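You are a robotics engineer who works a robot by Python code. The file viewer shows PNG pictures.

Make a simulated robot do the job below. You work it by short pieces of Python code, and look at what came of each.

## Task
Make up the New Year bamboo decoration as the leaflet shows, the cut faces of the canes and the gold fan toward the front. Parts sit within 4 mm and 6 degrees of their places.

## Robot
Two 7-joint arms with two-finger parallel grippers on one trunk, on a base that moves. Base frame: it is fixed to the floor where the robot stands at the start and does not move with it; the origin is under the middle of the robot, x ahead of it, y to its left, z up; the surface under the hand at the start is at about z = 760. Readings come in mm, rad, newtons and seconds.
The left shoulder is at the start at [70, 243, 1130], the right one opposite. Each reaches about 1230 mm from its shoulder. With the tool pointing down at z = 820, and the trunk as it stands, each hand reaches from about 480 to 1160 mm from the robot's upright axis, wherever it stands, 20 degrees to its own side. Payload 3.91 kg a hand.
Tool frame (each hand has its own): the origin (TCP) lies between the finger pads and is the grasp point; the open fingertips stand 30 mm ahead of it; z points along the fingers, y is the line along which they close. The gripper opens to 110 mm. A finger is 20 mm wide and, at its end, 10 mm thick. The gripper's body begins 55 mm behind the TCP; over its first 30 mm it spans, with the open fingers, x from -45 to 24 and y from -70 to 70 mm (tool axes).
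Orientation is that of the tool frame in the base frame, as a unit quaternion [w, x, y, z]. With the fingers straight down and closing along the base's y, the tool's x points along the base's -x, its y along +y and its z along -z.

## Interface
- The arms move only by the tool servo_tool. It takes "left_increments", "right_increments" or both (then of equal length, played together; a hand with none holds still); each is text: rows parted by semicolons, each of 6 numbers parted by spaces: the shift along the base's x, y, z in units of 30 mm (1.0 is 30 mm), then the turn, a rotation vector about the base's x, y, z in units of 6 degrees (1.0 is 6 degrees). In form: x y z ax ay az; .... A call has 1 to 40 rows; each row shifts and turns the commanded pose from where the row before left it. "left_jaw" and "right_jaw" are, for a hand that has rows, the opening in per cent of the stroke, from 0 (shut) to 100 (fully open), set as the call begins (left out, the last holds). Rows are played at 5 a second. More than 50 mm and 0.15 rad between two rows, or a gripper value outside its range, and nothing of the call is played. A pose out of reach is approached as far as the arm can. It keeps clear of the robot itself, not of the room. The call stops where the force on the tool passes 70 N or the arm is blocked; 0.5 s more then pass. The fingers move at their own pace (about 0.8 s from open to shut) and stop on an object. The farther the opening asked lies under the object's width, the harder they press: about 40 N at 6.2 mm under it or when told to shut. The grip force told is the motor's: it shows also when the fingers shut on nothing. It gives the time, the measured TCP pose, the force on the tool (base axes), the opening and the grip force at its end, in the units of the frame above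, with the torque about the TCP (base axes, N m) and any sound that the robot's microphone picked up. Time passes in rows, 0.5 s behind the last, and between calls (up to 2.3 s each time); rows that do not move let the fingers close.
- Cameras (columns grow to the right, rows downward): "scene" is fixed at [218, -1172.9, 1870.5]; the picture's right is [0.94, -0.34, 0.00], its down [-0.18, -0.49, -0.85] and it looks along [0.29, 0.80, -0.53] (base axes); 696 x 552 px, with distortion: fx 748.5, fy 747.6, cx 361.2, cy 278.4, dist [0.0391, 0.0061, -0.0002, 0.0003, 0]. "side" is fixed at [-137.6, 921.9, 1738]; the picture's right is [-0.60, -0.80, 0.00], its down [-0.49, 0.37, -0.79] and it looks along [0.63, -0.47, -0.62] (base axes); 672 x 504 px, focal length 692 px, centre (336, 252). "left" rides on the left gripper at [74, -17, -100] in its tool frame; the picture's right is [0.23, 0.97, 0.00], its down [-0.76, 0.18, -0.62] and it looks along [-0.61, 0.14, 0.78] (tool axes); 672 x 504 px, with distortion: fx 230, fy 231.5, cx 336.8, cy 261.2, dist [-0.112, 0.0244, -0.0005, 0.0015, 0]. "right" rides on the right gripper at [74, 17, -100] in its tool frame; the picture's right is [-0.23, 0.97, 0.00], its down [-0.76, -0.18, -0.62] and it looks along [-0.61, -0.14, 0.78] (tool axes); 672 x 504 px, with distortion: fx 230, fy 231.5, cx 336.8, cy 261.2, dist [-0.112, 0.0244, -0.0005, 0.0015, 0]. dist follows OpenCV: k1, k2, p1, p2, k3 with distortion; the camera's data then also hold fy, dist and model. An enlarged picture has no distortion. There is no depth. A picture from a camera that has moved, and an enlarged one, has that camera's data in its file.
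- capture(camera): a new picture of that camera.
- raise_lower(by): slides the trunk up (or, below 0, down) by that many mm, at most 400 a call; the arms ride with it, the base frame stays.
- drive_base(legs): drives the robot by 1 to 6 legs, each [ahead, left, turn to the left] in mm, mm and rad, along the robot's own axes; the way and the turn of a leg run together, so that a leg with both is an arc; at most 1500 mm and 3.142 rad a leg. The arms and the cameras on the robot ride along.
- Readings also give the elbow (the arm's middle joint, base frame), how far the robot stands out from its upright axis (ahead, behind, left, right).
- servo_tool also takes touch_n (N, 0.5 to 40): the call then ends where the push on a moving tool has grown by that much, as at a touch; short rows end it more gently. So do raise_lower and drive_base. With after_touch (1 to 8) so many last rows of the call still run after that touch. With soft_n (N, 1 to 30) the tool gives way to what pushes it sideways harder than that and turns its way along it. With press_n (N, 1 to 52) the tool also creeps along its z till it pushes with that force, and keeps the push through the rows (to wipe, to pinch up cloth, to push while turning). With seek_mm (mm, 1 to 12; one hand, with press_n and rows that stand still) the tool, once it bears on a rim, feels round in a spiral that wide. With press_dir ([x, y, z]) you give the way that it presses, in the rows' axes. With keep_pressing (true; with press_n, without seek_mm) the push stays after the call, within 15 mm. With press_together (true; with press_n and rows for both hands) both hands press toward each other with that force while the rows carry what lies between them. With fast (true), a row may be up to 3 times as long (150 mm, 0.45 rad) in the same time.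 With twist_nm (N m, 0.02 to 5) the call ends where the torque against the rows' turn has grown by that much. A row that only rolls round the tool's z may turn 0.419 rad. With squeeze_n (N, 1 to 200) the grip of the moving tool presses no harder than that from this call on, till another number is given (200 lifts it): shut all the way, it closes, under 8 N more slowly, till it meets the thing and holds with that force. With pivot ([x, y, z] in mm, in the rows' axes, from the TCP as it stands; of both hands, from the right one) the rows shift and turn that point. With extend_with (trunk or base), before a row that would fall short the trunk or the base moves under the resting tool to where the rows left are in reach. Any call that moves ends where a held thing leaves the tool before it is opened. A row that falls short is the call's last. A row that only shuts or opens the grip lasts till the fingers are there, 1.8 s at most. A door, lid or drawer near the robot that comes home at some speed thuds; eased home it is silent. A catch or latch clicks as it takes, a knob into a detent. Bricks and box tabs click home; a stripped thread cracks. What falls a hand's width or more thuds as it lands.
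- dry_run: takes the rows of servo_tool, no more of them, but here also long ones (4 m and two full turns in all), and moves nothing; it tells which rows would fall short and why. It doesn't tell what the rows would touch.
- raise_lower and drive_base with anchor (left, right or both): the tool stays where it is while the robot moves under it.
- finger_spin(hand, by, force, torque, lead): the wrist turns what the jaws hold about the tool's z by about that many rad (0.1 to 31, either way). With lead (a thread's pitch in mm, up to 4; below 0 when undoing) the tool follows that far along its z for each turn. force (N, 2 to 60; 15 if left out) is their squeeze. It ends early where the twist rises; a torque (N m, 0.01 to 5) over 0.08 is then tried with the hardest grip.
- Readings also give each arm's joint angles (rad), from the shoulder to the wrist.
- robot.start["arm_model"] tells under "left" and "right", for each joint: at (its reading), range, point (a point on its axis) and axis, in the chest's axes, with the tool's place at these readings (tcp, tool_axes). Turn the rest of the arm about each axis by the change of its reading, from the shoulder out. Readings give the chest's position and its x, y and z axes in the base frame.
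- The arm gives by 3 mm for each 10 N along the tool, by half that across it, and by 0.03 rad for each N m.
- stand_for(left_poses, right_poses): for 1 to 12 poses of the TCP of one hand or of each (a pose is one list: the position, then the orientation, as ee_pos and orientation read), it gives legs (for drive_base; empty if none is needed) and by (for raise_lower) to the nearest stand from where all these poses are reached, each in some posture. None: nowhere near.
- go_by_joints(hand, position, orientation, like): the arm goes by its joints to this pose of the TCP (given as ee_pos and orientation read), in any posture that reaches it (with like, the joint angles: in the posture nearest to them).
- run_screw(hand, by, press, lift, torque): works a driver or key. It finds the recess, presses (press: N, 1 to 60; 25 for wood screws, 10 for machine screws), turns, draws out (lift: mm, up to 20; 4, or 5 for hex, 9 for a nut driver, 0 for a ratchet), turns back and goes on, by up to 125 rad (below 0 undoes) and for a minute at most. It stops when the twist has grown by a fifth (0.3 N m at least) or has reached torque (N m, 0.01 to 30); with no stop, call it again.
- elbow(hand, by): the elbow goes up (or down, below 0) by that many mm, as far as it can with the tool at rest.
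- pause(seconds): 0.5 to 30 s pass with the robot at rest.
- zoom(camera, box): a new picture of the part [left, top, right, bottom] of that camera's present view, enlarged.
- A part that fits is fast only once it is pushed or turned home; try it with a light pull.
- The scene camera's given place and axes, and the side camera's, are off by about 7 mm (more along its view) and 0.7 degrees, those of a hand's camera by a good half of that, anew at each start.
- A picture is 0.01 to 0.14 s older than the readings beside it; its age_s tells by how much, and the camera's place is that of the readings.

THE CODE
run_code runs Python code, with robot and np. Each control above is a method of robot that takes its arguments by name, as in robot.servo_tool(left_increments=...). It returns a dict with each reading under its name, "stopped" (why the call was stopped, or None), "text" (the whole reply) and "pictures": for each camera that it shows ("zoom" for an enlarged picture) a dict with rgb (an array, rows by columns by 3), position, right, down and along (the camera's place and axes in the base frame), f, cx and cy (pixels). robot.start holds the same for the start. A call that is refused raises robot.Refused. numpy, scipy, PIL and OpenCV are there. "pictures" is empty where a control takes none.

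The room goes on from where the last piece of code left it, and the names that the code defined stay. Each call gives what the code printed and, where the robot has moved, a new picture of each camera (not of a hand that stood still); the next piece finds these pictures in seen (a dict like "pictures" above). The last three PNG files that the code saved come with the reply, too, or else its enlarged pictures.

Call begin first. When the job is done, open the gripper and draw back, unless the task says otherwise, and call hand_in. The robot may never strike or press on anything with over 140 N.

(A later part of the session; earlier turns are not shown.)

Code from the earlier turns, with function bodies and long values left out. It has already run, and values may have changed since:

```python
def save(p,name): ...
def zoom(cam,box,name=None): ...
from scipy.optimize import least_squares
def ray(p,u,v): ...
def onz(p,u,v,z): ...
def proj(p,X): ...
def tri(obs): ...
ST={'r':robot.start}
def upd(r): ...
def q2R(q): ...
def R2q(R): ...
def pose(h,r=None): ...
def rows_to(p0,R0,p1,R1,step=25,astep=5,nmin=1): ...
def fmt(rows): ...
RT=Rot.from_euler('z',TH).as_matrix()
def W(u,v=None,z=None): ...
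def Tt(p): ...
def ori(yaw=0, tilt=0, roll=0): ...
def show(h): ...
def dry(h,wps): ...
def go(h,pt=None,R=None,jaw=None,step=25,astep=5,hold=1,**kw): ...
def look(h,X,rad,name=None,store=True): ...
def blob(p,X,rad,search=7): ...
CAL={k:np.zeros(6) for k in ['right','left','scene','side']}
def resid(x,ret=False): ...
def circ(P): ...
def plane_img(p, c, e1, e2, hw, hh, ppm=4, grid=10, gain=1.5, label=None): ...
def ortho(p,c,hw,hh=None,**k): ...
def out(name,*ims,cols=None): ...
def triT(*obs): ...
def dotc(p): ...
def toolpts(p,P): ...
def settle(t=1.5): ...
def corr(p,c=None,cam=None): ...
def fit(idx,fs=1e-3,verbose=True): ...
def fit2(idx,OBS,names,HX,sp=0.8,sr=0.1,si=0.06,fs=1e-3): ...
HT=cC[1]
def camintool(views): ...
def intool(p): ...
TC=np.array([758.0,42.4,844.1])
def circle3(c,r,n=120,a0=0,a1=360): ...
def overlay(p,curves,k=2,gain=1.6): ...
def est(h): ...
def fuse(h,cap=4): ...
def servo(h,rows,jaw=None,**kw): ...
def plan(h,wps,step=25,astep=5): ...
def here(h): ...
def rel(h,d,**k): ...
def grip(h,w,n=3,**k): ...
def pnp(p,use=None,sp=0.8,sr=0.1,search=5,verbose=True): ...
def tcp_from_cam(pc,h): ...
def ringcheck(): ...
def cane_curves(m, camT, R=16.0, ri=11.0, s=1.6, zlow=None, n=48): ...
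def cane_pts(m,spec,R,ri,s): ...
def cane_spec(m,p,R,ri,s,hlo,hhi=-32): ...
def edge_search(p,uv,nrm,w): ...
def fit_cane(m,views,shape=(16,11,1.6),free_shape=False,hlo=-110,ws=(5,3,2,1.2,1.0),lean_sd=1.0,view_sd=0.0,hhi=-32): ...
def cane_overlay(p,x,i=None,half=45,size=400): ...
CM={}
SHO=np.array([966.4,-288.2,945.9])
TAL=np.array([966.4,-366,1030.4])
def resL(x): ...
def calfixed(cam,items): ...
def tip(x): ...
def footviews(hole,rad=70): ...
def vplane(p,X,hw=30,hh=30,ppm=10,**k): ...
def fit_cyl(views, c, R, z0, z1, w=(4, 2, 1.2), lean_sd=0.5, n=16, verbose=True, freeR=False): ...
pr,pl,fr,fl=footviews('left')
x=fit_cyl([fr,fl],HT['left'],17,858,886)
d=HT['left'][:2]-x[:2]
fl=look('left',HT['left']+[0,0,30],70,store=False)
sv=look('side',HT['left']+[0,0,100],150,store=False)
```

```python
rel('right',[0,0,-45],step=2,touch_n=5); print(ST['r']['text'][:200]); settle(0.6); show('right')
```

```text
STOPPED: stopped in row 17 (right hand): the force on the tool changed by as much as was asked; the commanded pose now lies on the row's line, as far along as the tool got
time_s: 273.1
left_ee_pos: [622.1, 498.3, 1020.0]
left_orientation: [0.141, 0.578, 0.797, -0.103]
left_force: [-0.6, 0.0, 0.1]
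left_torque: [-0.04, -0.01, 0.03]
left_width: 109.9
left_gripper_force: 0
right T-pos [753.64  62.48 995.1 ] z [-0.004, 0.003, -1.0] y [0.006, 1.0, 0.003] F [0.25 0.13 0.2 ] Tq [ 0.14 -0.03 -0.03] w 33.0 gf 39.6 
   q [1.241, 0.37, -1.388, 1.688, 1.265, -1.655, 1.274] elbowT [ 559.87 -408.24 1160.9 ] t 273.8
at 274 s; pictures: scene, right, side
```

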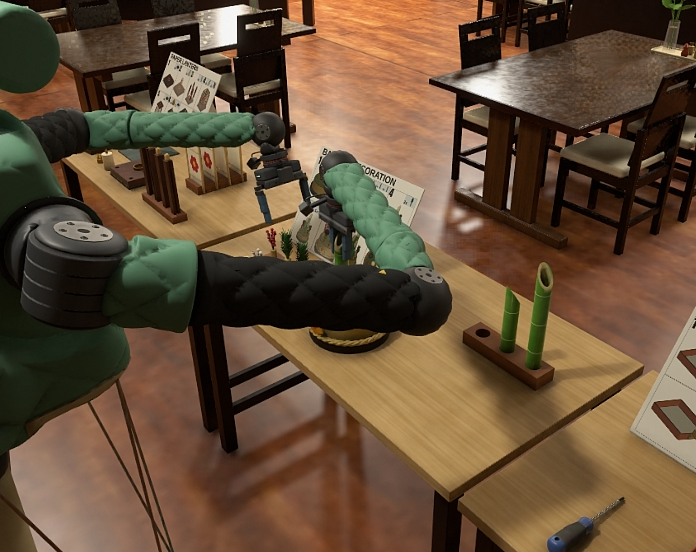

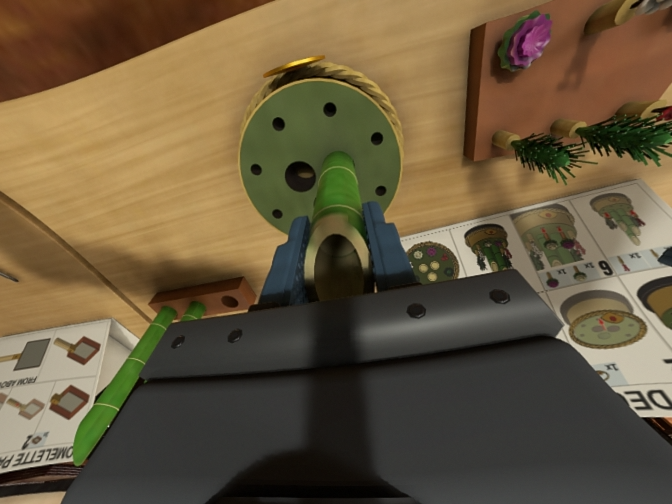

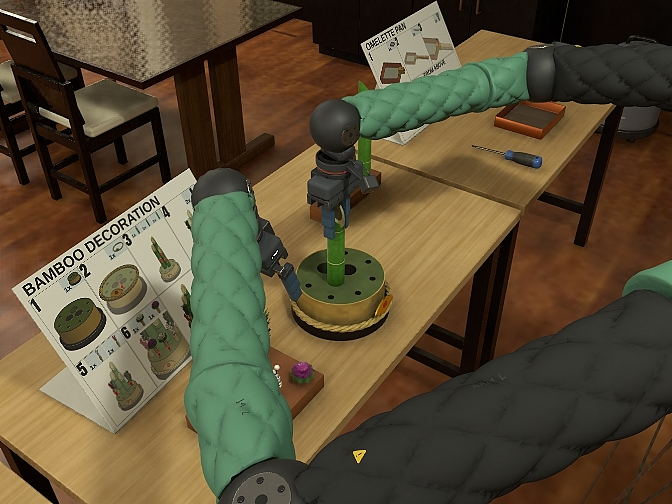

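```python
rel('right',[0,0,-6],step=0.7,touch_n=10); show('right'); print([l for l in ST['r']['text'].split('\n') if 'sound' in l or 'click' in l])
rel('right',[0,0,1],step=1)
grip('right',40,n=3); grip('right',56,n=2); show('right')
rel('right',[0,0,95],step=12); settle(1)
def checkcane(n,hole,zc_,extra=()):
    zr=look('right',TC,100,store=False); pr,er=pnp(zr)
    zl=look('left',TC,100,store=False); pl,el=pnp(zl)
    X=np.r_[HT[hole][:2],zc_]
    a_=corr(look('right',X-[0,0,25],65,store=False),CAL['right']+er)
    b_=corr(look('side',X-[0,0,25],65,store=False))
    x=fit_cane(np.r_[X,180,0,0],[a_,b_],shape=(17,11.9,1.5),lean_sd=0.5,view_sd=0.3)
    out('o.png',cane_overlay(a_,x,0,size=500),cane_overlay(b_,x,1,size=500))
    return x
x=checkcane('med','left',1013.5)
```

```text
STOPPED: stopped in row 8 (right hand): the force on the tool changed by as much as was asked; the commanded pose now lies on the row's line, as far along as the tool got
right T-pos [754.11  62.65 995.9 ] z [-0.002, 0.0, -1.0] y [0.006, 1.0, 0.0] F [-1.71  0.56 -0.3 ] Tq [ 0.15 -0.04 -0.02] w 33.0 gf 40.2 
   q [1.241, 0.368, -1.386, 1.686, 1.265, -1.658, 1.272] elbowT [ 557.99 -406.26 1160.3 ] t 275.8
[]
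right T-pos [754.34  62.36 997.3 ] z [-0.002, 0.0, -1.0] y [-0.0, 1.0, 0.0] F [-0.41 -0.29  0.3 ] Tq [-0.01  0.03  0.01] w 56.0 gf 0.0 
   q [1.241, 0.368, -1.386, 1.684, 1.267, -1.658, 1.267] elbowT [ 557.99 -406.26 1160.3 ] t 278.0
pnp 7 e [ 0.33  0.64 -1.01 -0.01  0.01  0.02] rms 0.018
pnp 6 e [-0.28  0.6  -0.22 -0.09  0.    0.04] rms 0.051
  fit [ 754.64   63.52 1014.06  179.58    0.2    -0.17   17.     11.9     1.5 ] n 192 med 0.05 offs [-0.1  0.  -0.1  0.1 -0.   0.1]
at 281 s; pictures: scene, right, side, o.png
```

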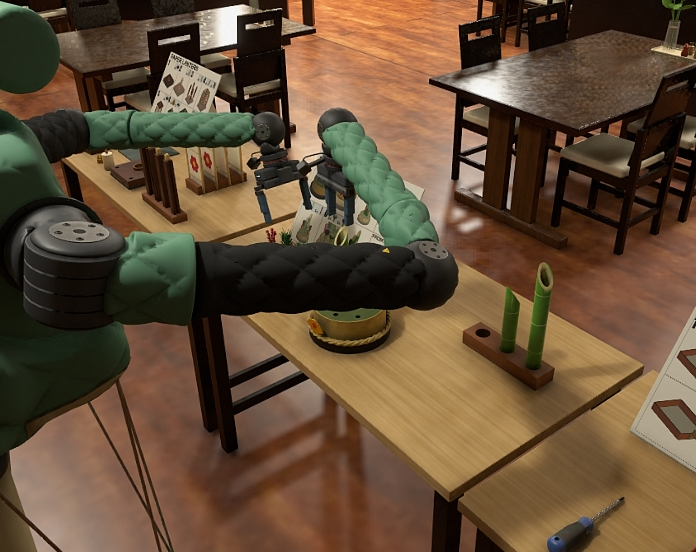

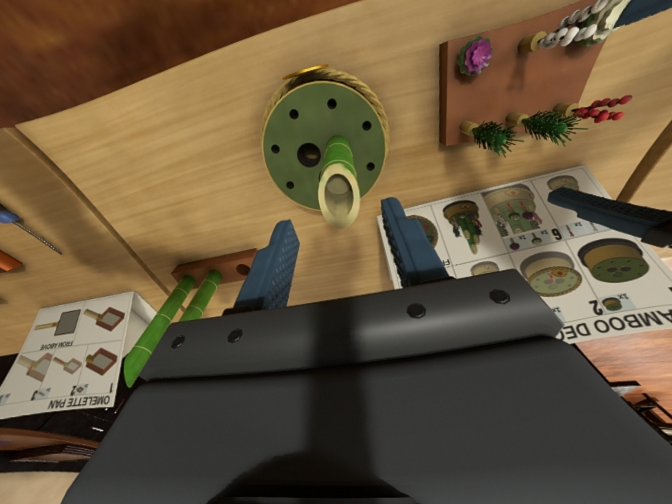

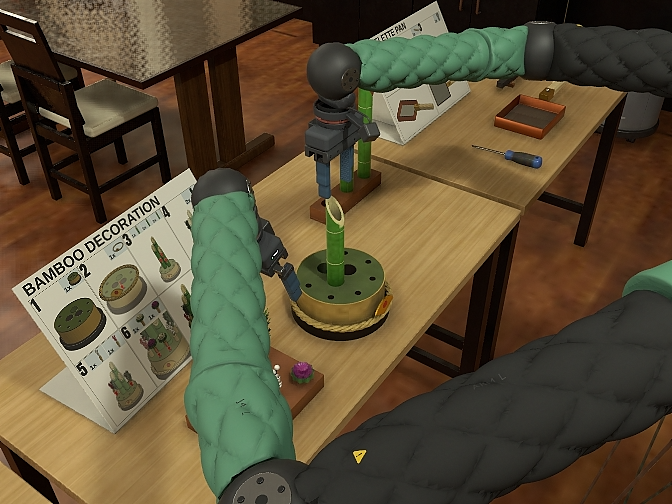

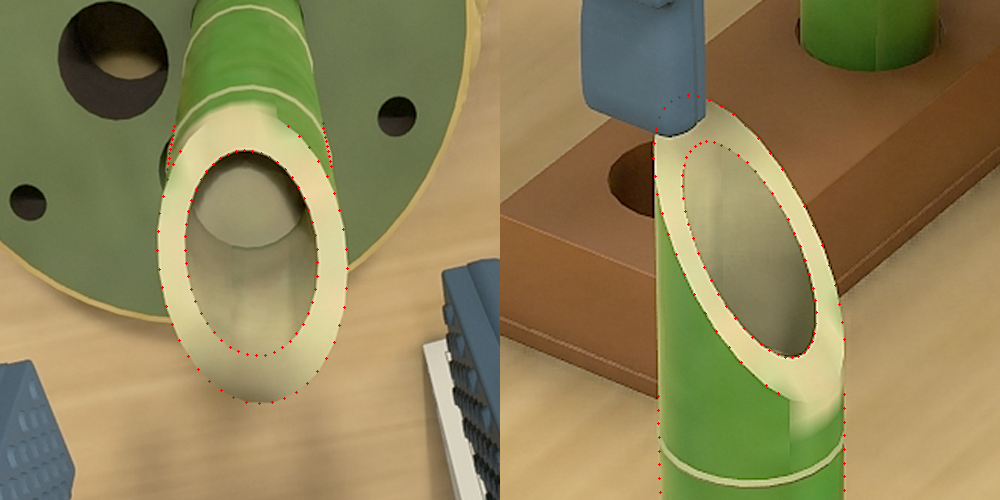

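```python
Rs=ori(-90,40); zs=Tt(Rs[:,2]); GS=np.array([966.4,-288.2,905])-16*zs
print(GS,dry('right',[([850,-120,1130],ori(-20,10)),(GS-60*zs+[0,0,90],Rs),(GS-60*zs,None),(GS,None)]))
go('right',[850,-120,1130],ori(-20,10),jaw=60); go('right',GS-60*zs+[0,0,90],Rs); show('right')
go('right',GS-60*zs+[0,0,15],step=12); settle(1); show('right')
z=look('right',SHO-[0,0,30],70,store=False); zc=corr(z); sv=corr(look('side',SHO-[0,0,10],90,store=False))
x=fit_cane(CM['short'][:6],[zc,sv],shape=(17,11.9,1.5),lean_sd=0.3,view_sd=0.7)
out('o.png',cane_overlay(zc,x,0,size=500),cane_overlay(sv,x,1,size=500))
```

```text
[ 966.4  -277.92  917.26] every row is in reach
right T-pos [ 966.51 -238.68 1053.  ] z [0.004, -0.646, -0.763] y [1.0, 0.005, 0.001] F [-0.69 -0.19 -0.7 ] Tq [ 0.01 -0.04  0.  ] w 60.2 gf 0.0 
   q [1.492, 0.431, -1.646, 1.206, 1.023, -1.922, 2.285] elbowT [ 569.34 -439.2  1273.3 ] t 287.1
right T-pos [ 965.84 -237.83  979.  ] z [0.004, -0.646, -0.763] y [1.0, 0.005, 0.001] F [ 0.94  0.64 -0.2 ] Tq [-0.03 -0.01 -0.02] w 60.2 gf 0.1 
   q [1.417, 0.41, -1.662, 1.159, 0.984, -1.854, 2.306] elbowT [ 571.35 -428.18 1235.8 ] t 289.9
  fit [ 967.29 -289.98  944.7   -21.1     0.11    0.21   17.     11.9     1.5 ] n 71 med 0.11 offs [-0.6 -0.6  0.7  0.6  0.6 -0.7]
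at 290 s; pictures: scene, right, side, o.png
```

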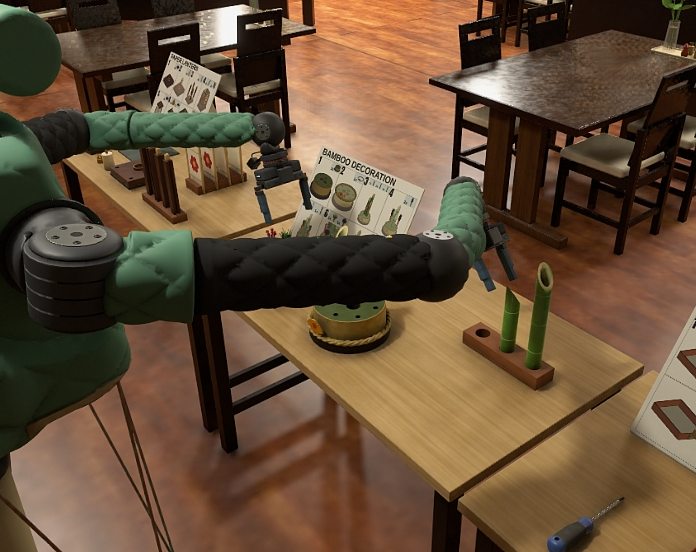

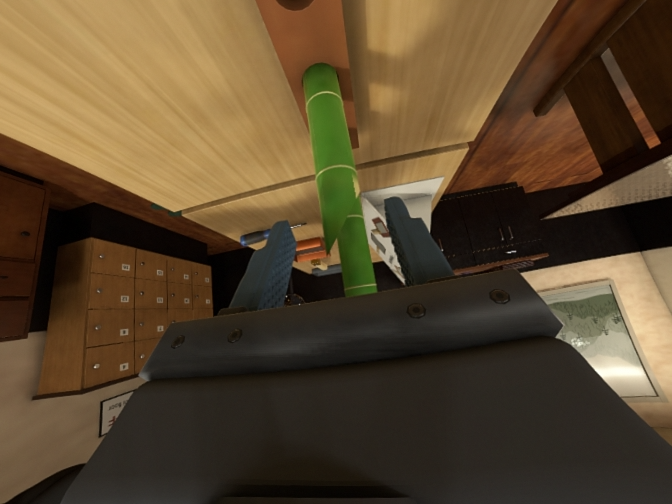

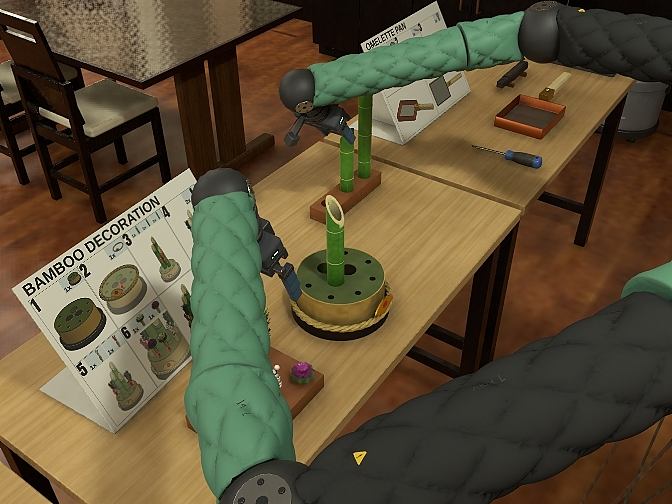

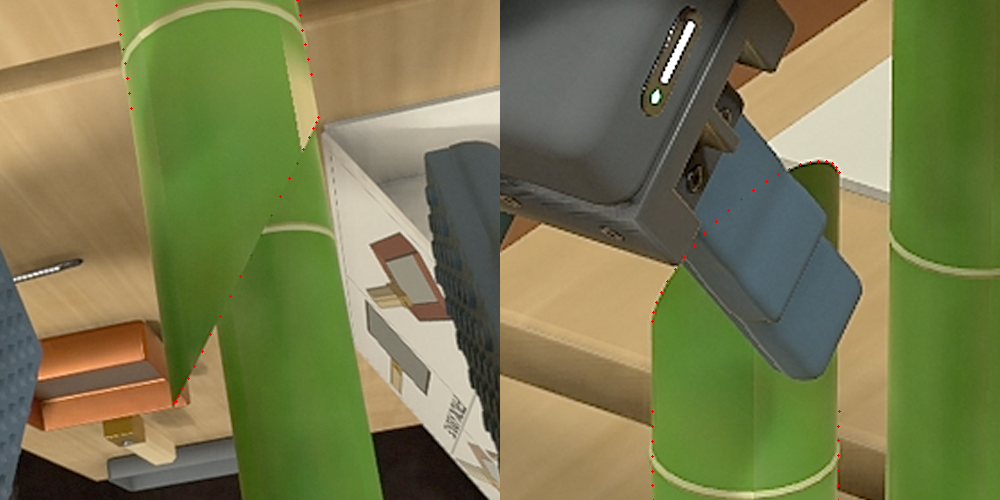

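```python
GS=np.array([966.5,-288.8,905])-16*zs
go('right',GS,step=8,touch_n=4); settle(0.7); show('right')
grip('right',38,n=3); grip('right',0,n=5); show('right')
z0=look('right',SHO-[0,0,70],80,store=False)
rel('right',[0,0,12],step=3); show('right')
rel('right',[0,0,40],step=5); show('right')
sv=look('side',[966,-288,900],130,store=False)
out('o.png',z0['rgb'],sv['rgb'])
```

```text
right T-pos [ 967.02 -277.45  916.3 ] z [0.004, -0.646, -0.763] y [1.0, 0.005, 0.001] F [ 0.38  0.51 -0.1 ] Tq [-0.02  0.04 -0.03] w 60.2 gf 0.1 
   q [1.361, 0.433, -1.684, 1.115, 0.953, -1.766, 2.29] elbowT [ 562.77 -439.37 1205.5 ] t 293.9
right T-pos [ 967.02 -277.77  916.7 ] z [0.004, -0.644, -0.765] y [1.0, 0.003, 0.002] F [0.66 0.1  0.4 ] Tq [-0.01 -0.02  0.01] w 32.9 gf 40.1 
   q [1.361, 0.433, -1.682, 1.117, 0.951, -1.766, 2.29] elbowT [ 563.64 -438.29 1204.9 ] t 296.3
right T-pos [ 966.45 -276.95  929.1 ] z [0.004, -0.644, -0.765] y [1.0, 0.003, 0.002] F [ 0.45 -0.57 -0.4 ] Tq [0.02 0.03 0.  ] w 32.9 gf 40.5 
   q [1.372, 0.44, -1.676, 1.129, 0.953, -1.782, 2.288] elbowT [ 559.32 -443.82 1209.1 ] t 297.4
right T-pos [ 967.56 -277.1   969.  ] z [0.004, -0.644, -0.765] y [1.0, 0.003, 0.002] F [ 0.6  -0.41  0.1 ] Tq [ 0.01 -0.01  0.02] w 32.9 gf 39.7 
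   q [1.407, 0.454, -1.663, 1.162, 0.969, -1.82, 2.279] elbowT [ 561.73 -449.34 1232.8 ] t 299.6
at 300 s; pictures: scene, right, side, o.png
```

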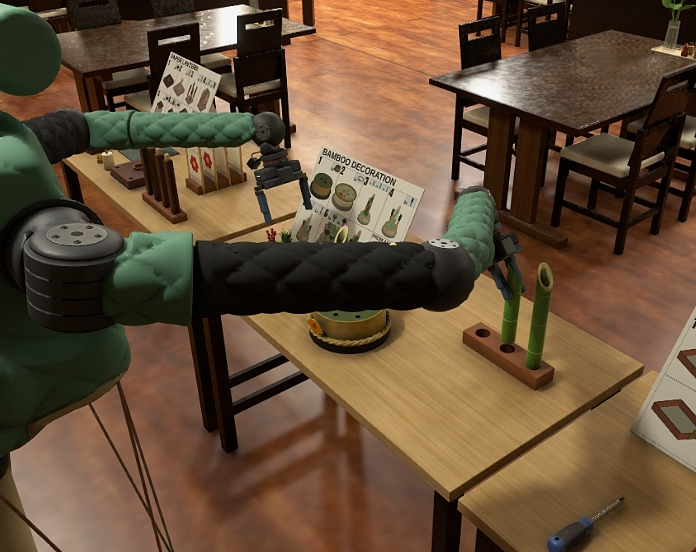

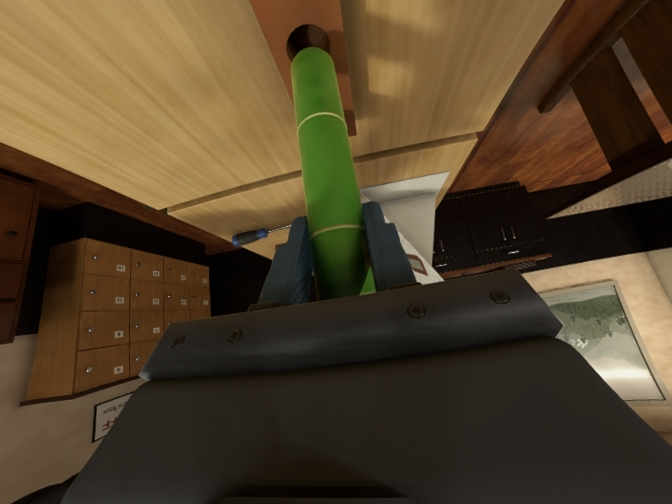

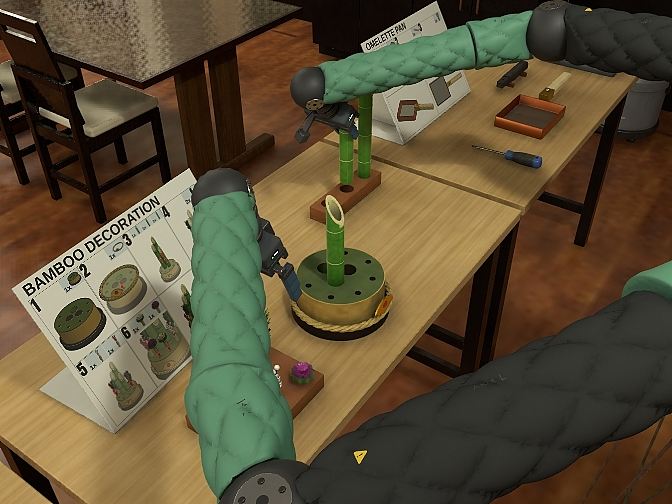

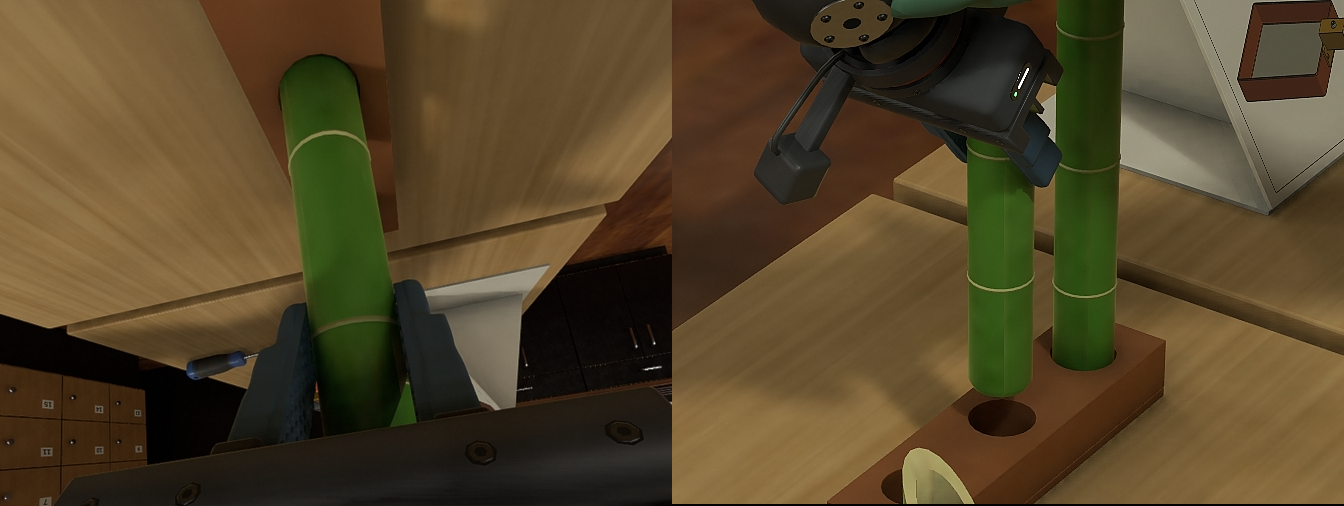

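```python
print(dry('left',[([620,250,1040],ori(-60,20)),([590,85,970],ori(-22,30))]))
go('left',[620,250,1040],ori(-60,20)); go('left',[590,85,970],ori(-22,30)); show('left')
def goG(h,G,yaw,tilt,off,roll=0,**k):
    R=ori(yaw,tilt,roll); return go(h,np.array(G,float)-Tt(R@np.array(off,float)),R,**k)
OFFS=[0,0,16]
def wpG(G,yaw,tilt,off,roll=0):
    R=ori(yaw,tilt,roll); return (np.array(G,float)-Tt(R@np.array(off,float)),R)
path=[([966.5,-288.8,1015],-90),([900,-210,1020],-70),([830,-170,1020],-20),([790,-150,1020],50),([770,-110,1015],110.3),([760,-40,1010],110.3)]
print(dry('right',[wpG(G,y,40,OFFS) for G,y in path]+[wpG([754,21,1000],110.3,40,OFFS),wpG([754,21,933],110.3,40,OFFS)]))
for G,y in path:
    r=goG('right',G,y,40,OFFS,step=15,astep=4,hold=0)
    if r['stopped']: break
show('right')
```

```text
every row is in reach
left T-pos [590.32  84.15 969.7 ] z [0.458, -0.188, -0.869] y [0.376, 0.926, -0.002] F [ 0.   -0.32 -0.4 ] Tq [ 0.01 -0.01  0.  ] w 109.9 gf 0.1 
   q [0.885, 0.803, -1.255, 2.347, 0.644, -1.468, 1.026] elbowT [ 390.23  605.6  1074.  ] t 304.9
every row is in reach
right T-pos [ 763.31  -48.26 1021.4 ] z [-0.224, 0.6, -0.768] y [-0.937, -0.35, -0.0] F [ 0.03 -0.22 -0.5 ] Tq [0.03 0.   0.02] w 32.9 gf 40.0 
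   q [1.501, 0.686, -1.744, 1.7, 2.124, -0.99, -1.164] elbowT [ 506.83 -556.82 1280.8 ] t 321.4
at 321 s; pictures: scene, right, left, side
```

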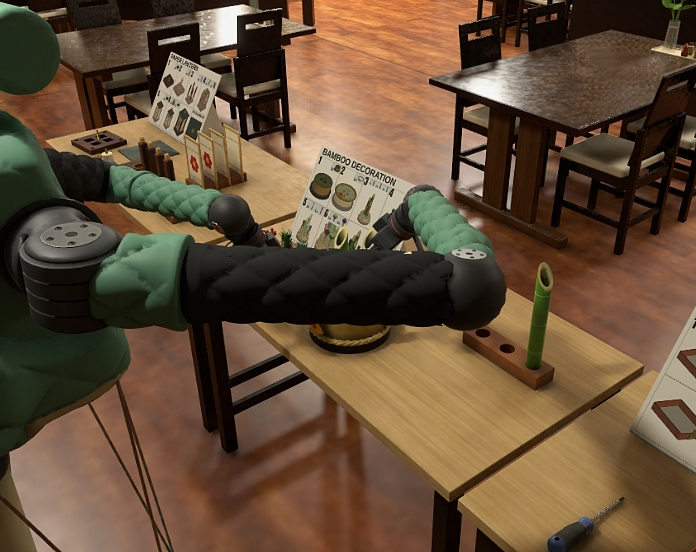

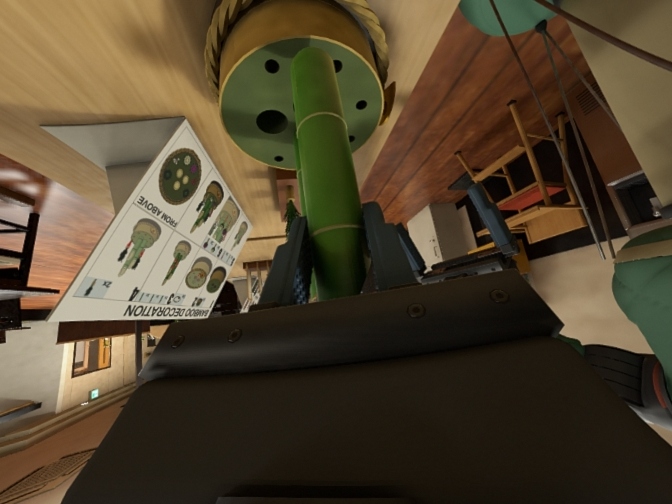

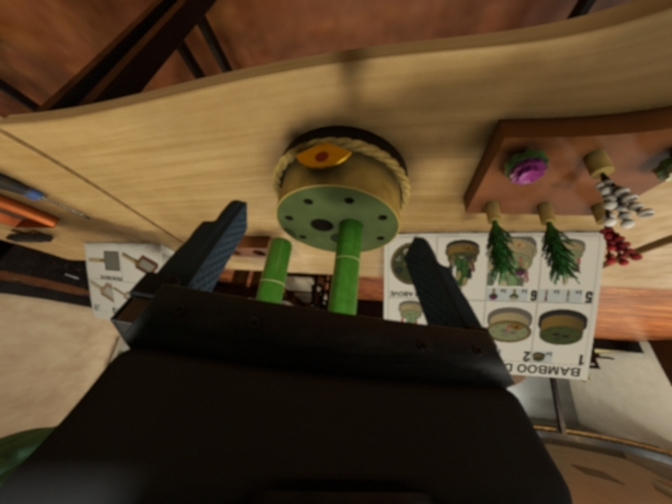

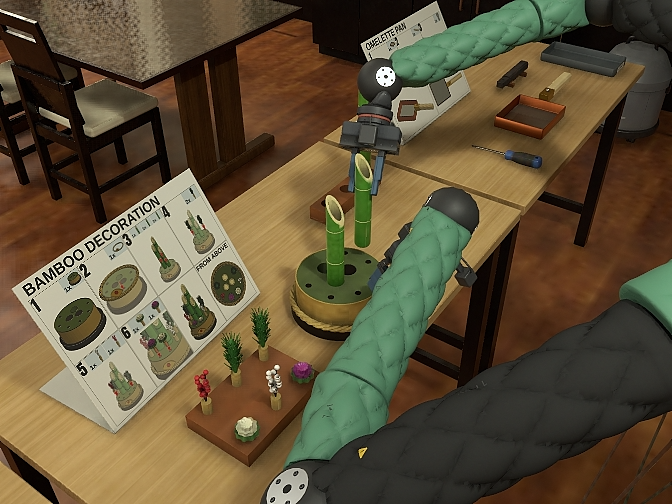

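```python
goG('right',[754,10,1003],110.3,40,OFFS,step=8,touch_n=3)
goG('right',[754,19.5,993],110.3,40,OFFS,step=3,touch_n=3); settle(1); show('right')
pr,pl,fr,fl=footviews('right'); x=fit_cyl([fr,fl],HT['right'],17,862,895); d=HT['right'][:2]-x[:2]; print(d)
sv=look('side',HT['right']+[0,0,100],130,store=False)
out('o.png',vplane(fr,HT['right']+[0,0,15],35,40,ppm=6,grid=5),vplane(fl,HT['right']+[0,0,15],35,40,ppm=6,grid=5),sv['rgb'])
```

```text
right T-pos [ 757.09   10.14 1004.7 ] z [-0.222, 0.599, -0.769] y [-0.937, -0.348, -0.0] F [0.37 0.82 0.8 ] Tq [-0.01  0.   -0.01] w 32.9 gf 40.1 
   q [1.487, 0.599, -1.758, 1.679, 2.093, -0.934, -1.107] elbowT [ 531.59 -519.88 1274.7 ] t 326.6
pnp 4 e [-1.08 -1.04  1.36  0.03 -0.08  0.01] rms 0.02
pnp 5 e [-1.09 -0.56  0.13  0.06 -0.1   0.07] rms 0.029
  cyl [753.87  18.79  -0.14   0.16  17.  ] n [32, 32] med 0.12
[0.03 2.06]
right axis [0.97 0.22 0.  ]
right axis [-0.32 -0.95  0.  ]
at 327 s; pictures: scene, right, side
```

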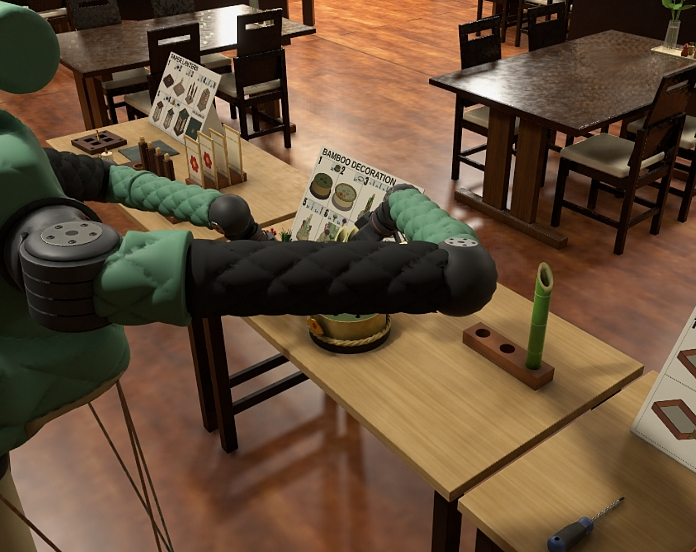

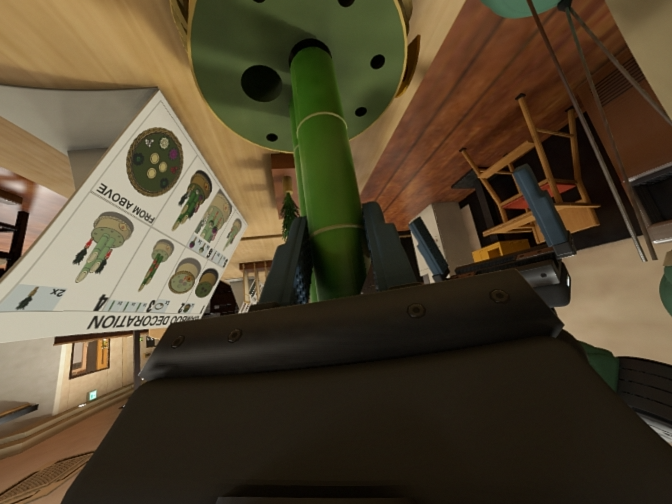

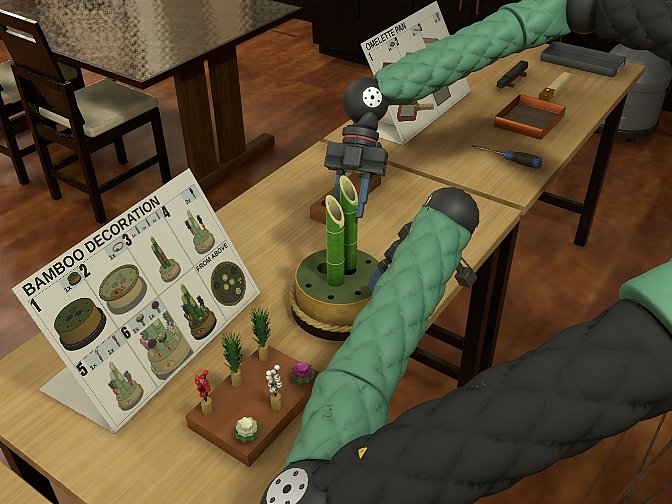

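```python
rel('right',[0,2.0,-4],step=2); settle(0.7)
pr,pl,fr,fl=footviews('right'); x=fit_cyl([fr,fl],HT['right'],17,858,890); d=HT['right'][:2]-x[:2]; print(d)
out('foot1.png',vplane(fr,HT['right']+[0,0,15],35,40,ppm=6,grid=5),vplane(fl,HT['right']+[0,0,15],35,40,ppm=6,grid=5))
if np.linalg.norm(d)<2:
    if np.linalg.norm(d)>0.5: rel('right',[d[0],d[1],-1],step=2)
    r=rel('right',[0,0,-22],step=1.5,touch_n=4); show('right')
    if not r['stopped']:
        rel('right',[0,0,-42],step=2,touch_n=6); settle(0.6); show('right')
sv=look('side',HT['right']+[0,0,100],130,'sv1.png',store=False)
```

```text
pnp 3 e [-0.15  0.45 -0.28 -0.03 -0.05  0.02] rms 0.021
pnp 6 e [-1.12 -0.72  0.2   0.03 -0.09  0.06] rms 0.033
  cyl [754.21  21.01  -0.03   0.2   17.  ] n [32, 31] med 0.1
[-0.31 -0.16]
right axis [0.97 0.23 0.  ]
right axis [-0.32 -0.95  0.  ]
right T-pos [757.37  11.63 979.4 ] z [-0.224, 0.6, -0.768] y [-0.937, -0.35, -0.0] F [-0.12 -0.7  -1.8 ] Tq [-0.02  0.01  0.05] w 32.9 gf 40.6 
   q [1.461, 0.588, -1.77, 1.662, 2.084, -0.913, -1.126] elbowT [ 534.75 -514.38 1259.9 ] t 331.5
STOPPED: stopped in row 19 (right hand): the force on the tool changed by as much as was asked; the commanded pose now lies on the row's line, as far along as the tool got
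right T-pos [758.16  11.79 945.6 ] z [-0.223, 0.598, -0.77] y [-0.938, -0.347, 0.002] F [-0.38 -0.19 -0.8 ] Tq [0.02 0.12 0.  ] w 32.9 gf 39.7 
   q [1.428, 0.576, -1.78, 1.635, 2.075, -0.897, -1.152] elbowT [ 535.38 -509.86 1239.3 ] t 336.4
at 336 s; pictures: scene, right, side, foot1.png, sv1.png
```

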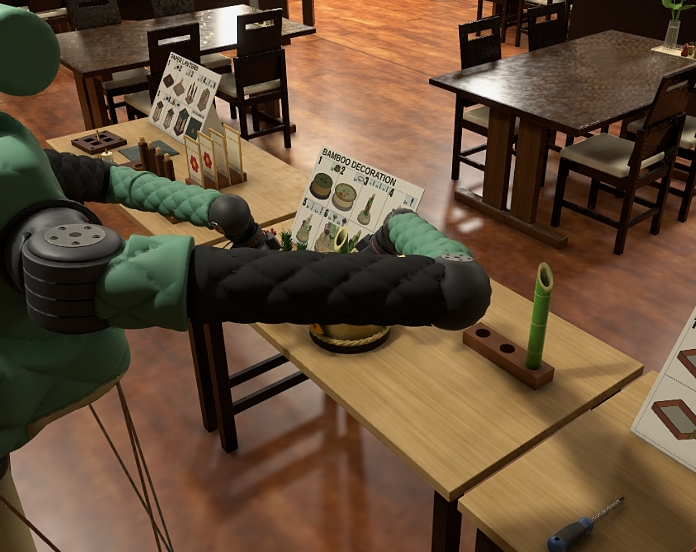

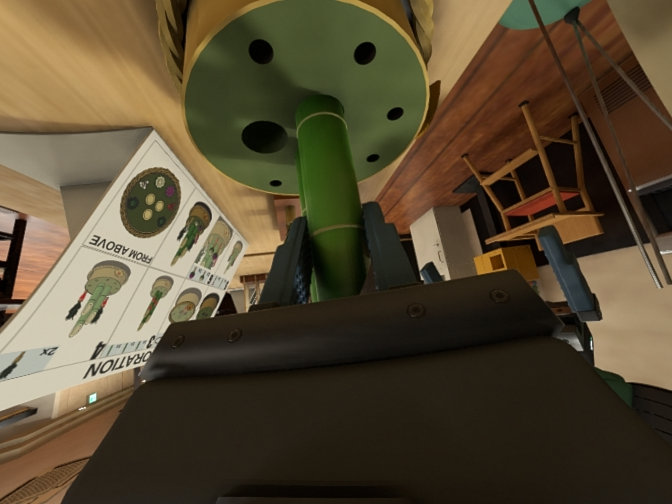

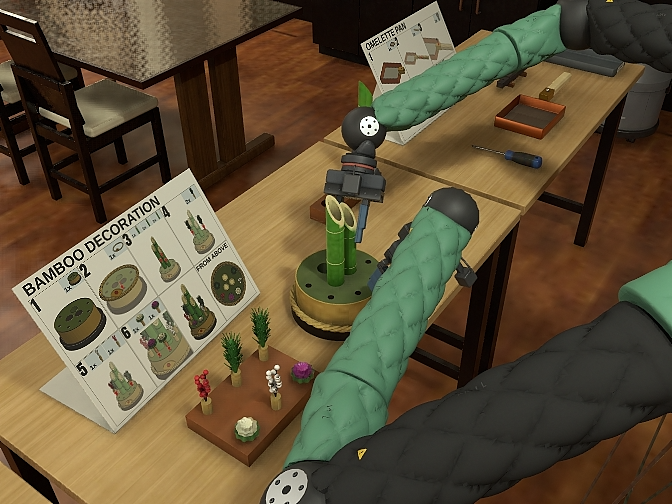

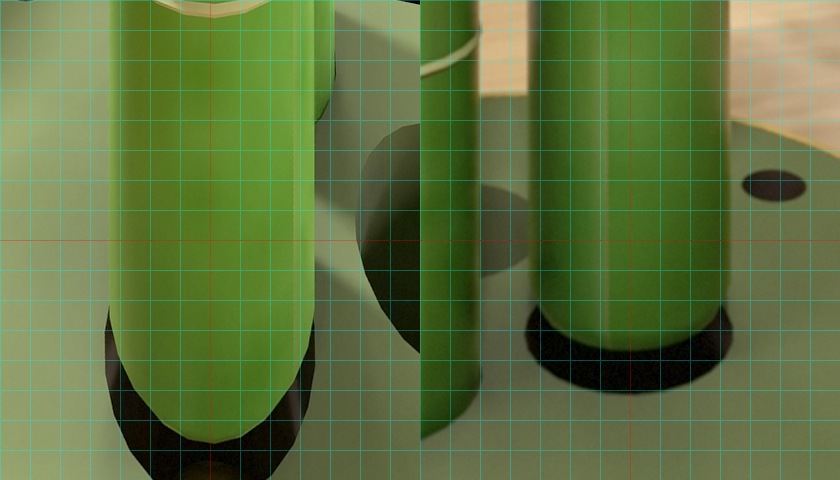

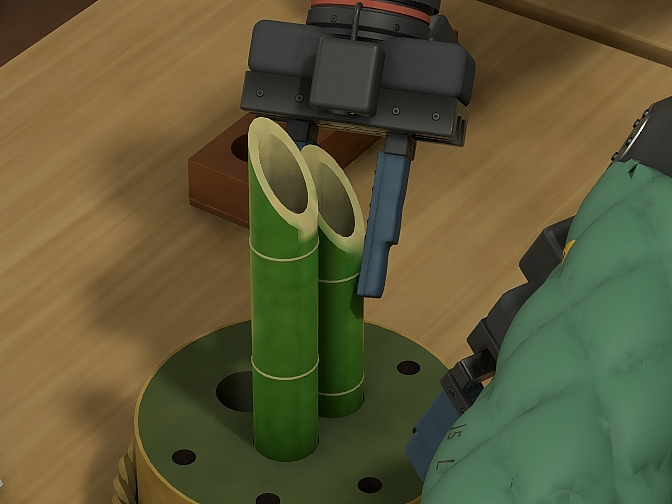

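```python
grip('right',40,n=3); grip('right',52,n=2); show('right')
zs=Tt(est('right')[1][:,2])
rel('right',-70*zs+[0,0,10],step=8); rel('right',[0,-30,90],step=15)
go('right',[735,-10,1100],ori(20,10),jaw=60); settle(1); show('right')
x=checkcane('short','right',974)
```

```text
right T-pos [758.22  12.3  945.  ] z [-0.221, 0.605, -0.765] y [-0.937, -0.348, -0.004] F [0.98 0.1  0.1 ] Tq [-0.03 -0.   -0.03] w 51.8 gf 0.1 
   q [1.424, 0.578, -1.777, 1.635, 2.073, -0.894, -1.157] elbowT [ 533.78 -510.91 1240.6 ] t 338.2
right T-pos [ 735.79  -10.37 1101.  ] z [0.163, 0.056, -0.985] y [-0.34, 0.94, -0.002] F [-0.25 -0.76 -0.7 ] Tq [ 0.01  0.03 -0.04] w 60.0 gf 0.0 
   q [2.018, 0.429, -2.157, 1.913, 1.681, -0.993, 1.03] elbowT [ 529.29 -441.08 1517.7 ] t 348.1
pnp 5 e [ 0.32 -0.21  0.55  0.   -0.02  0.06] rms 0.021
pnp 6 e [-0.36 -0.44  1.37 -0.   -0.07  0.02] rms 0.036
  fit [754.32  20.53 974.22 180.33  -0.16  -0.13  17.    11.9    1.5 ] n 182 med 0.07 offs [-0. -0.  0.  0.  0. -0.]
at 348 s; pictures: scene, right, side, o.png
```

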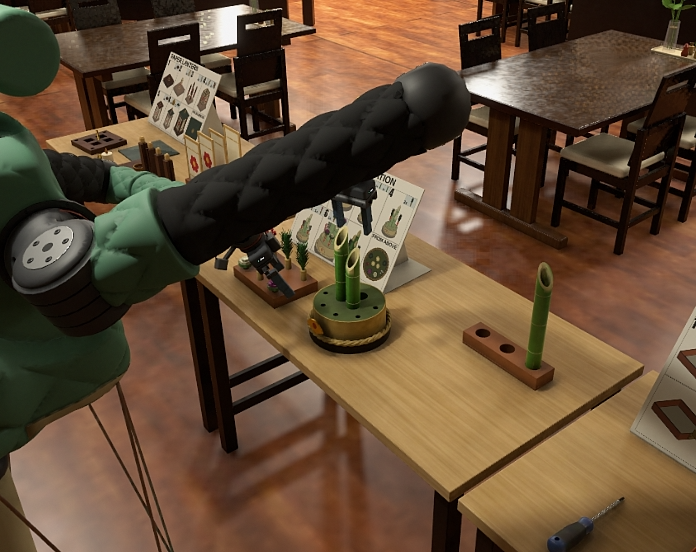

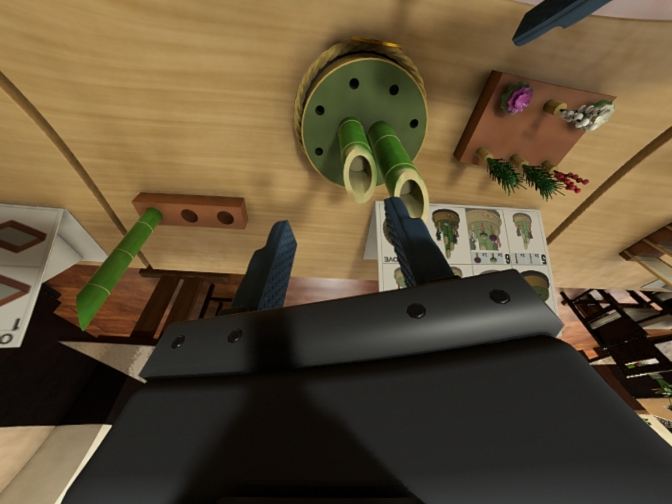

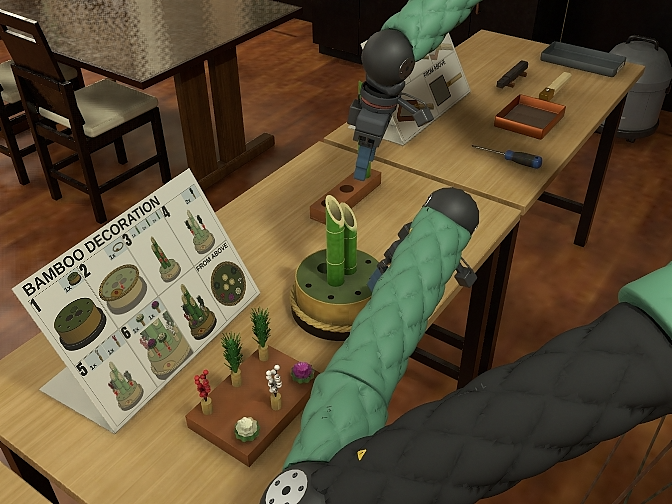

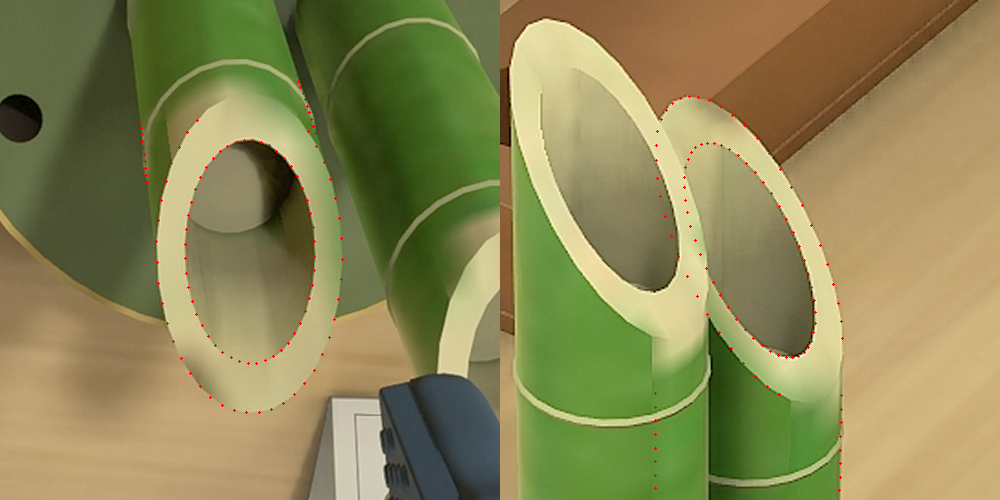

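```python
go('left',[620,250,1040],ori(-60,20)); go('left',[775,290,1020],ori(-90,20)); show('left')
print(dry('right',[([850,-200,1170],ori(45,0)),([966.4,-366,1150],ori(69.6)),([966.4,-366,1011],None),([966.4,-366,1140],None),([850,-100,1140],ori(20)),([794,0,1140],ori(0)),([794,42,1039],ori(0))]))
go('right',[850,-200,1170],ori(45,0)); go('right',[966.4,-366,1150],ori(69.6)); go('right',[966.4,-366,1098],step=12); settle(1); show('right')
z=look('right',TAL-[0,0,30],70,store=False); zc=corr(z); sv=corr(look('scene',TAL-[0,0,10],90,store=False))
x=fit_cane(CM['tall'][:6],[zc,sv],shape=(17,11.9,1.5),lean_sd=0.3,view_sd=0.7)
out('tall0.png',cane_overlay(zc,x,0,size=500),cane_overlay(sv,x,1,size=500))
```

```text
left T-pos [ 773.01  289.77 1022.3 ] z [-0.004, -0.343, -0.939] y [1.0, 0.0, -0.004] F [ 0.09  0.6  -1.  ] Tq [0.   0.   0.01] w 109.9 gf 0.1 
   q [1.138, 0.984, -1.203, 1.794, 1.59, -1.377, -0.824] elbowT [ 377.31  672.81 1194.3 ] t 352.9
every row is in reach
right T-pos [ 966.82 -365.21 1098.7 ] z [-0.003, -0.004, -1.0] y [-0.938, 0.347, 0.001] F [-0.51  1.01  0.2 ] Tq [ 0.03  0.01 -0.02] w 60.0 gf 0.0 
   q [1.822, 0.667, -2.073, 1.23, 1.873, -1.314, -0.745] elbowT [ 501.95 -555.97 1410.5 ] t 360.3
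  fit [ 966.46 -365.84 1030.42 -109.81    0.16    0.12   17.     11.9     1.5 ] n 194 med 0.08 offs [ 0.1 -0.8  0.1 -0.1  0.8 -0.1]
at 360 s; pictures: scene, right, left, side, tall0.png
```

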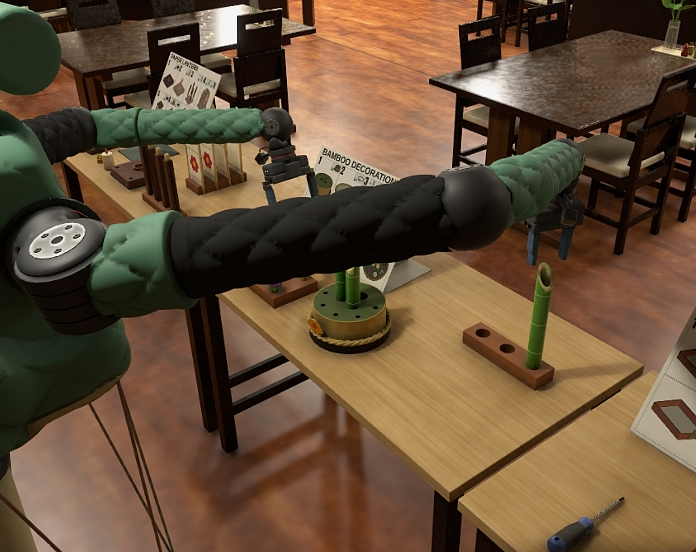

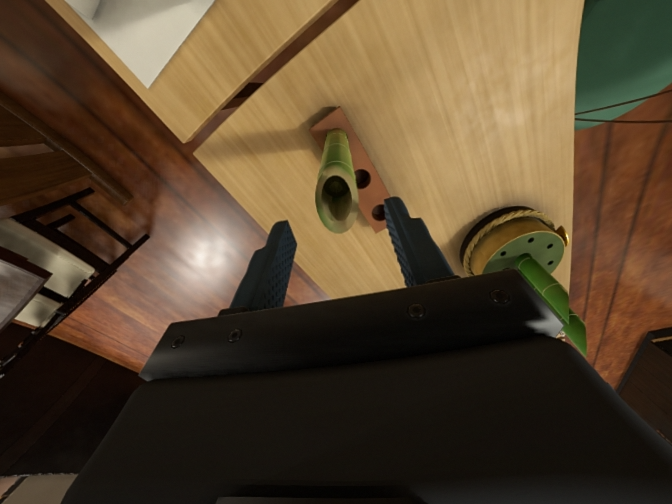

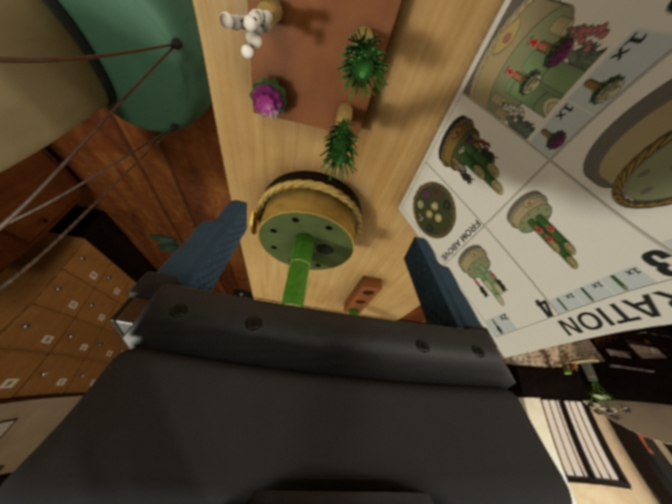

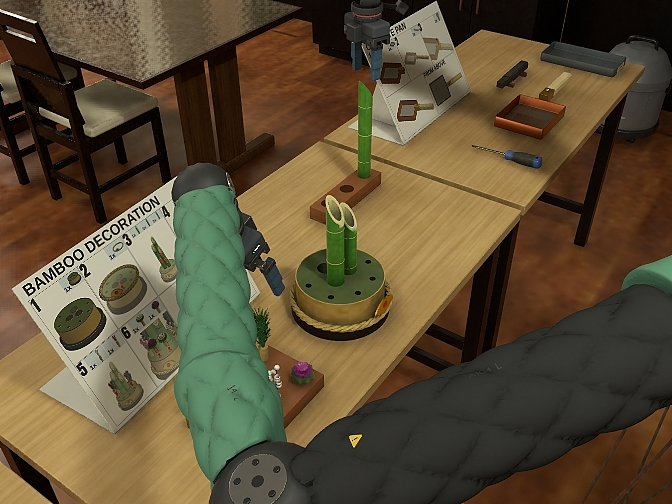

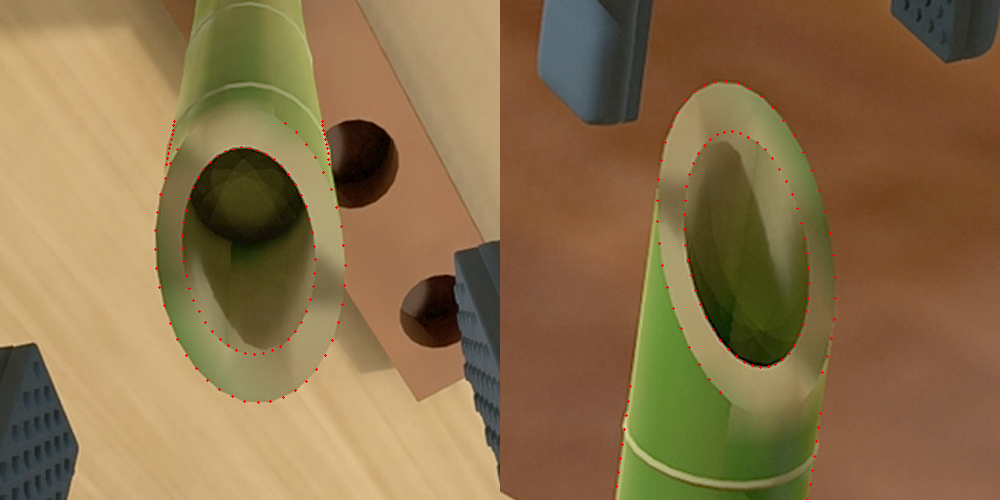

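```python
go('right',[966.4,-366,1011],ori(70),step=10,touch_n=4); settle(0.7); show('right')
grip('right',38,n=3); grip('right',0,n=5); show('right')
rel('right',[0,0,12],step=3); rel('right',[0,0,40],step=5); show('right')
rel('right',[0,0,65],step=12)
go('right',[880,-170,1128],ori(30),step=18,astep=4,hold=0)
go('right',[830,-50,1125],ori(0),step=15,astep=4)
go('right',[812,35,1118],step=10,touch_n=3)
go('right',[795,42.35,1099],step=4,touch_n=3); settle(1); show('right')
pr,pl,fr,fl=footviews('tall'); print('vis tcp',Tt(tcp_from_cam(pr,'right')[0]))
fs=corr(look('scene',HT['tall']+[0,0,20],45,store=False)); fd=corr(look('side',HT['tall']+[0,0,20],45,store=False))
X=HT['tall']+[0,0,15]
out('foot2.png',*[vplane(p,X,35,40,ppm=6,grid=5) for p in (fr,fl,fs,fd)],cols=2)
```

```text
right T-pos [ 964.81 -366.55 1011.9 ] z [-0.005, -0.004, -1.0] y [-0.938, 0.347, 0.003] F [ 0.64 -0.63  0.  ] Tq [0.01 0.02 0.04] w 60.0 gf 0.0 
   q [1.74, 0.649, -2.11, 1.21, 1.859, -1.213, -0.749] elbowT [ 515.33 -546.55 1371.9 ] t 365.7
right T-pos [ 964.96 -366.07 1012.  ] z [-0.002, -0.001, -1.0] y [-0.941, 0.339, 0.001] F [ 0.   -0.32 -0.1 ] Tq [-0.02 -0.03  0.01] w 32.9 gf 40.2 
   q [1.738, 0.649, -2.107, 1.21, 1.859, -1.213, -0.754] elbowT [ 514.47 -546.59 1374.6 ] t 368.2
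right T-pos [ 965.16 -366.77 1064.9 ] z [-0.002, -0.001, -1.0] y [-0.941, 0.339, 0.001] F [-0.7   0.44 -0.8 ] Tq [ 0.03  0.02 -0.02] w 32.9 gf 40.0 
   q [1.799, 0.663, -2.098, 1.229, 1.876, -1.272, -0.754] elbowT [ 505.88 -552.62 1398.1 ] t 371.5
right T-pos [ 795.36   42.37 1098.3 ] z [-0.001, -0.006, -1.0] y [0.002, 1.0, -0.006] F [-0.54 -0.35 -1.  ] Tq [0.01 0.02 0.05] w 32.9 gf 39.8 
   q [1.974, 0.271, -2.155, 1.634, 1.962, -1.11, 1.154] elbowT [ 562.45 -359.97 1508.  ] t 385.2
pnp 4 e [ 0.1   0.03  0.38 -0.03  0.    0.02] rms 0.007
pnp 4 e [ 0.23  1.14  0.02 -0.08  0.01  0.09] rms 0.02
vis tcp [ 795.27   42.48 1099.05]
right axis [-0.23 -0.97  0.  ]
right axis [-1.  -0.1  0. ]
right axis [ 0.79 -0.61  0.  ]
right axis [-0.81 -0.59  0.  ]
at 385 s; pictures: scene, right, side, foot2.png
```

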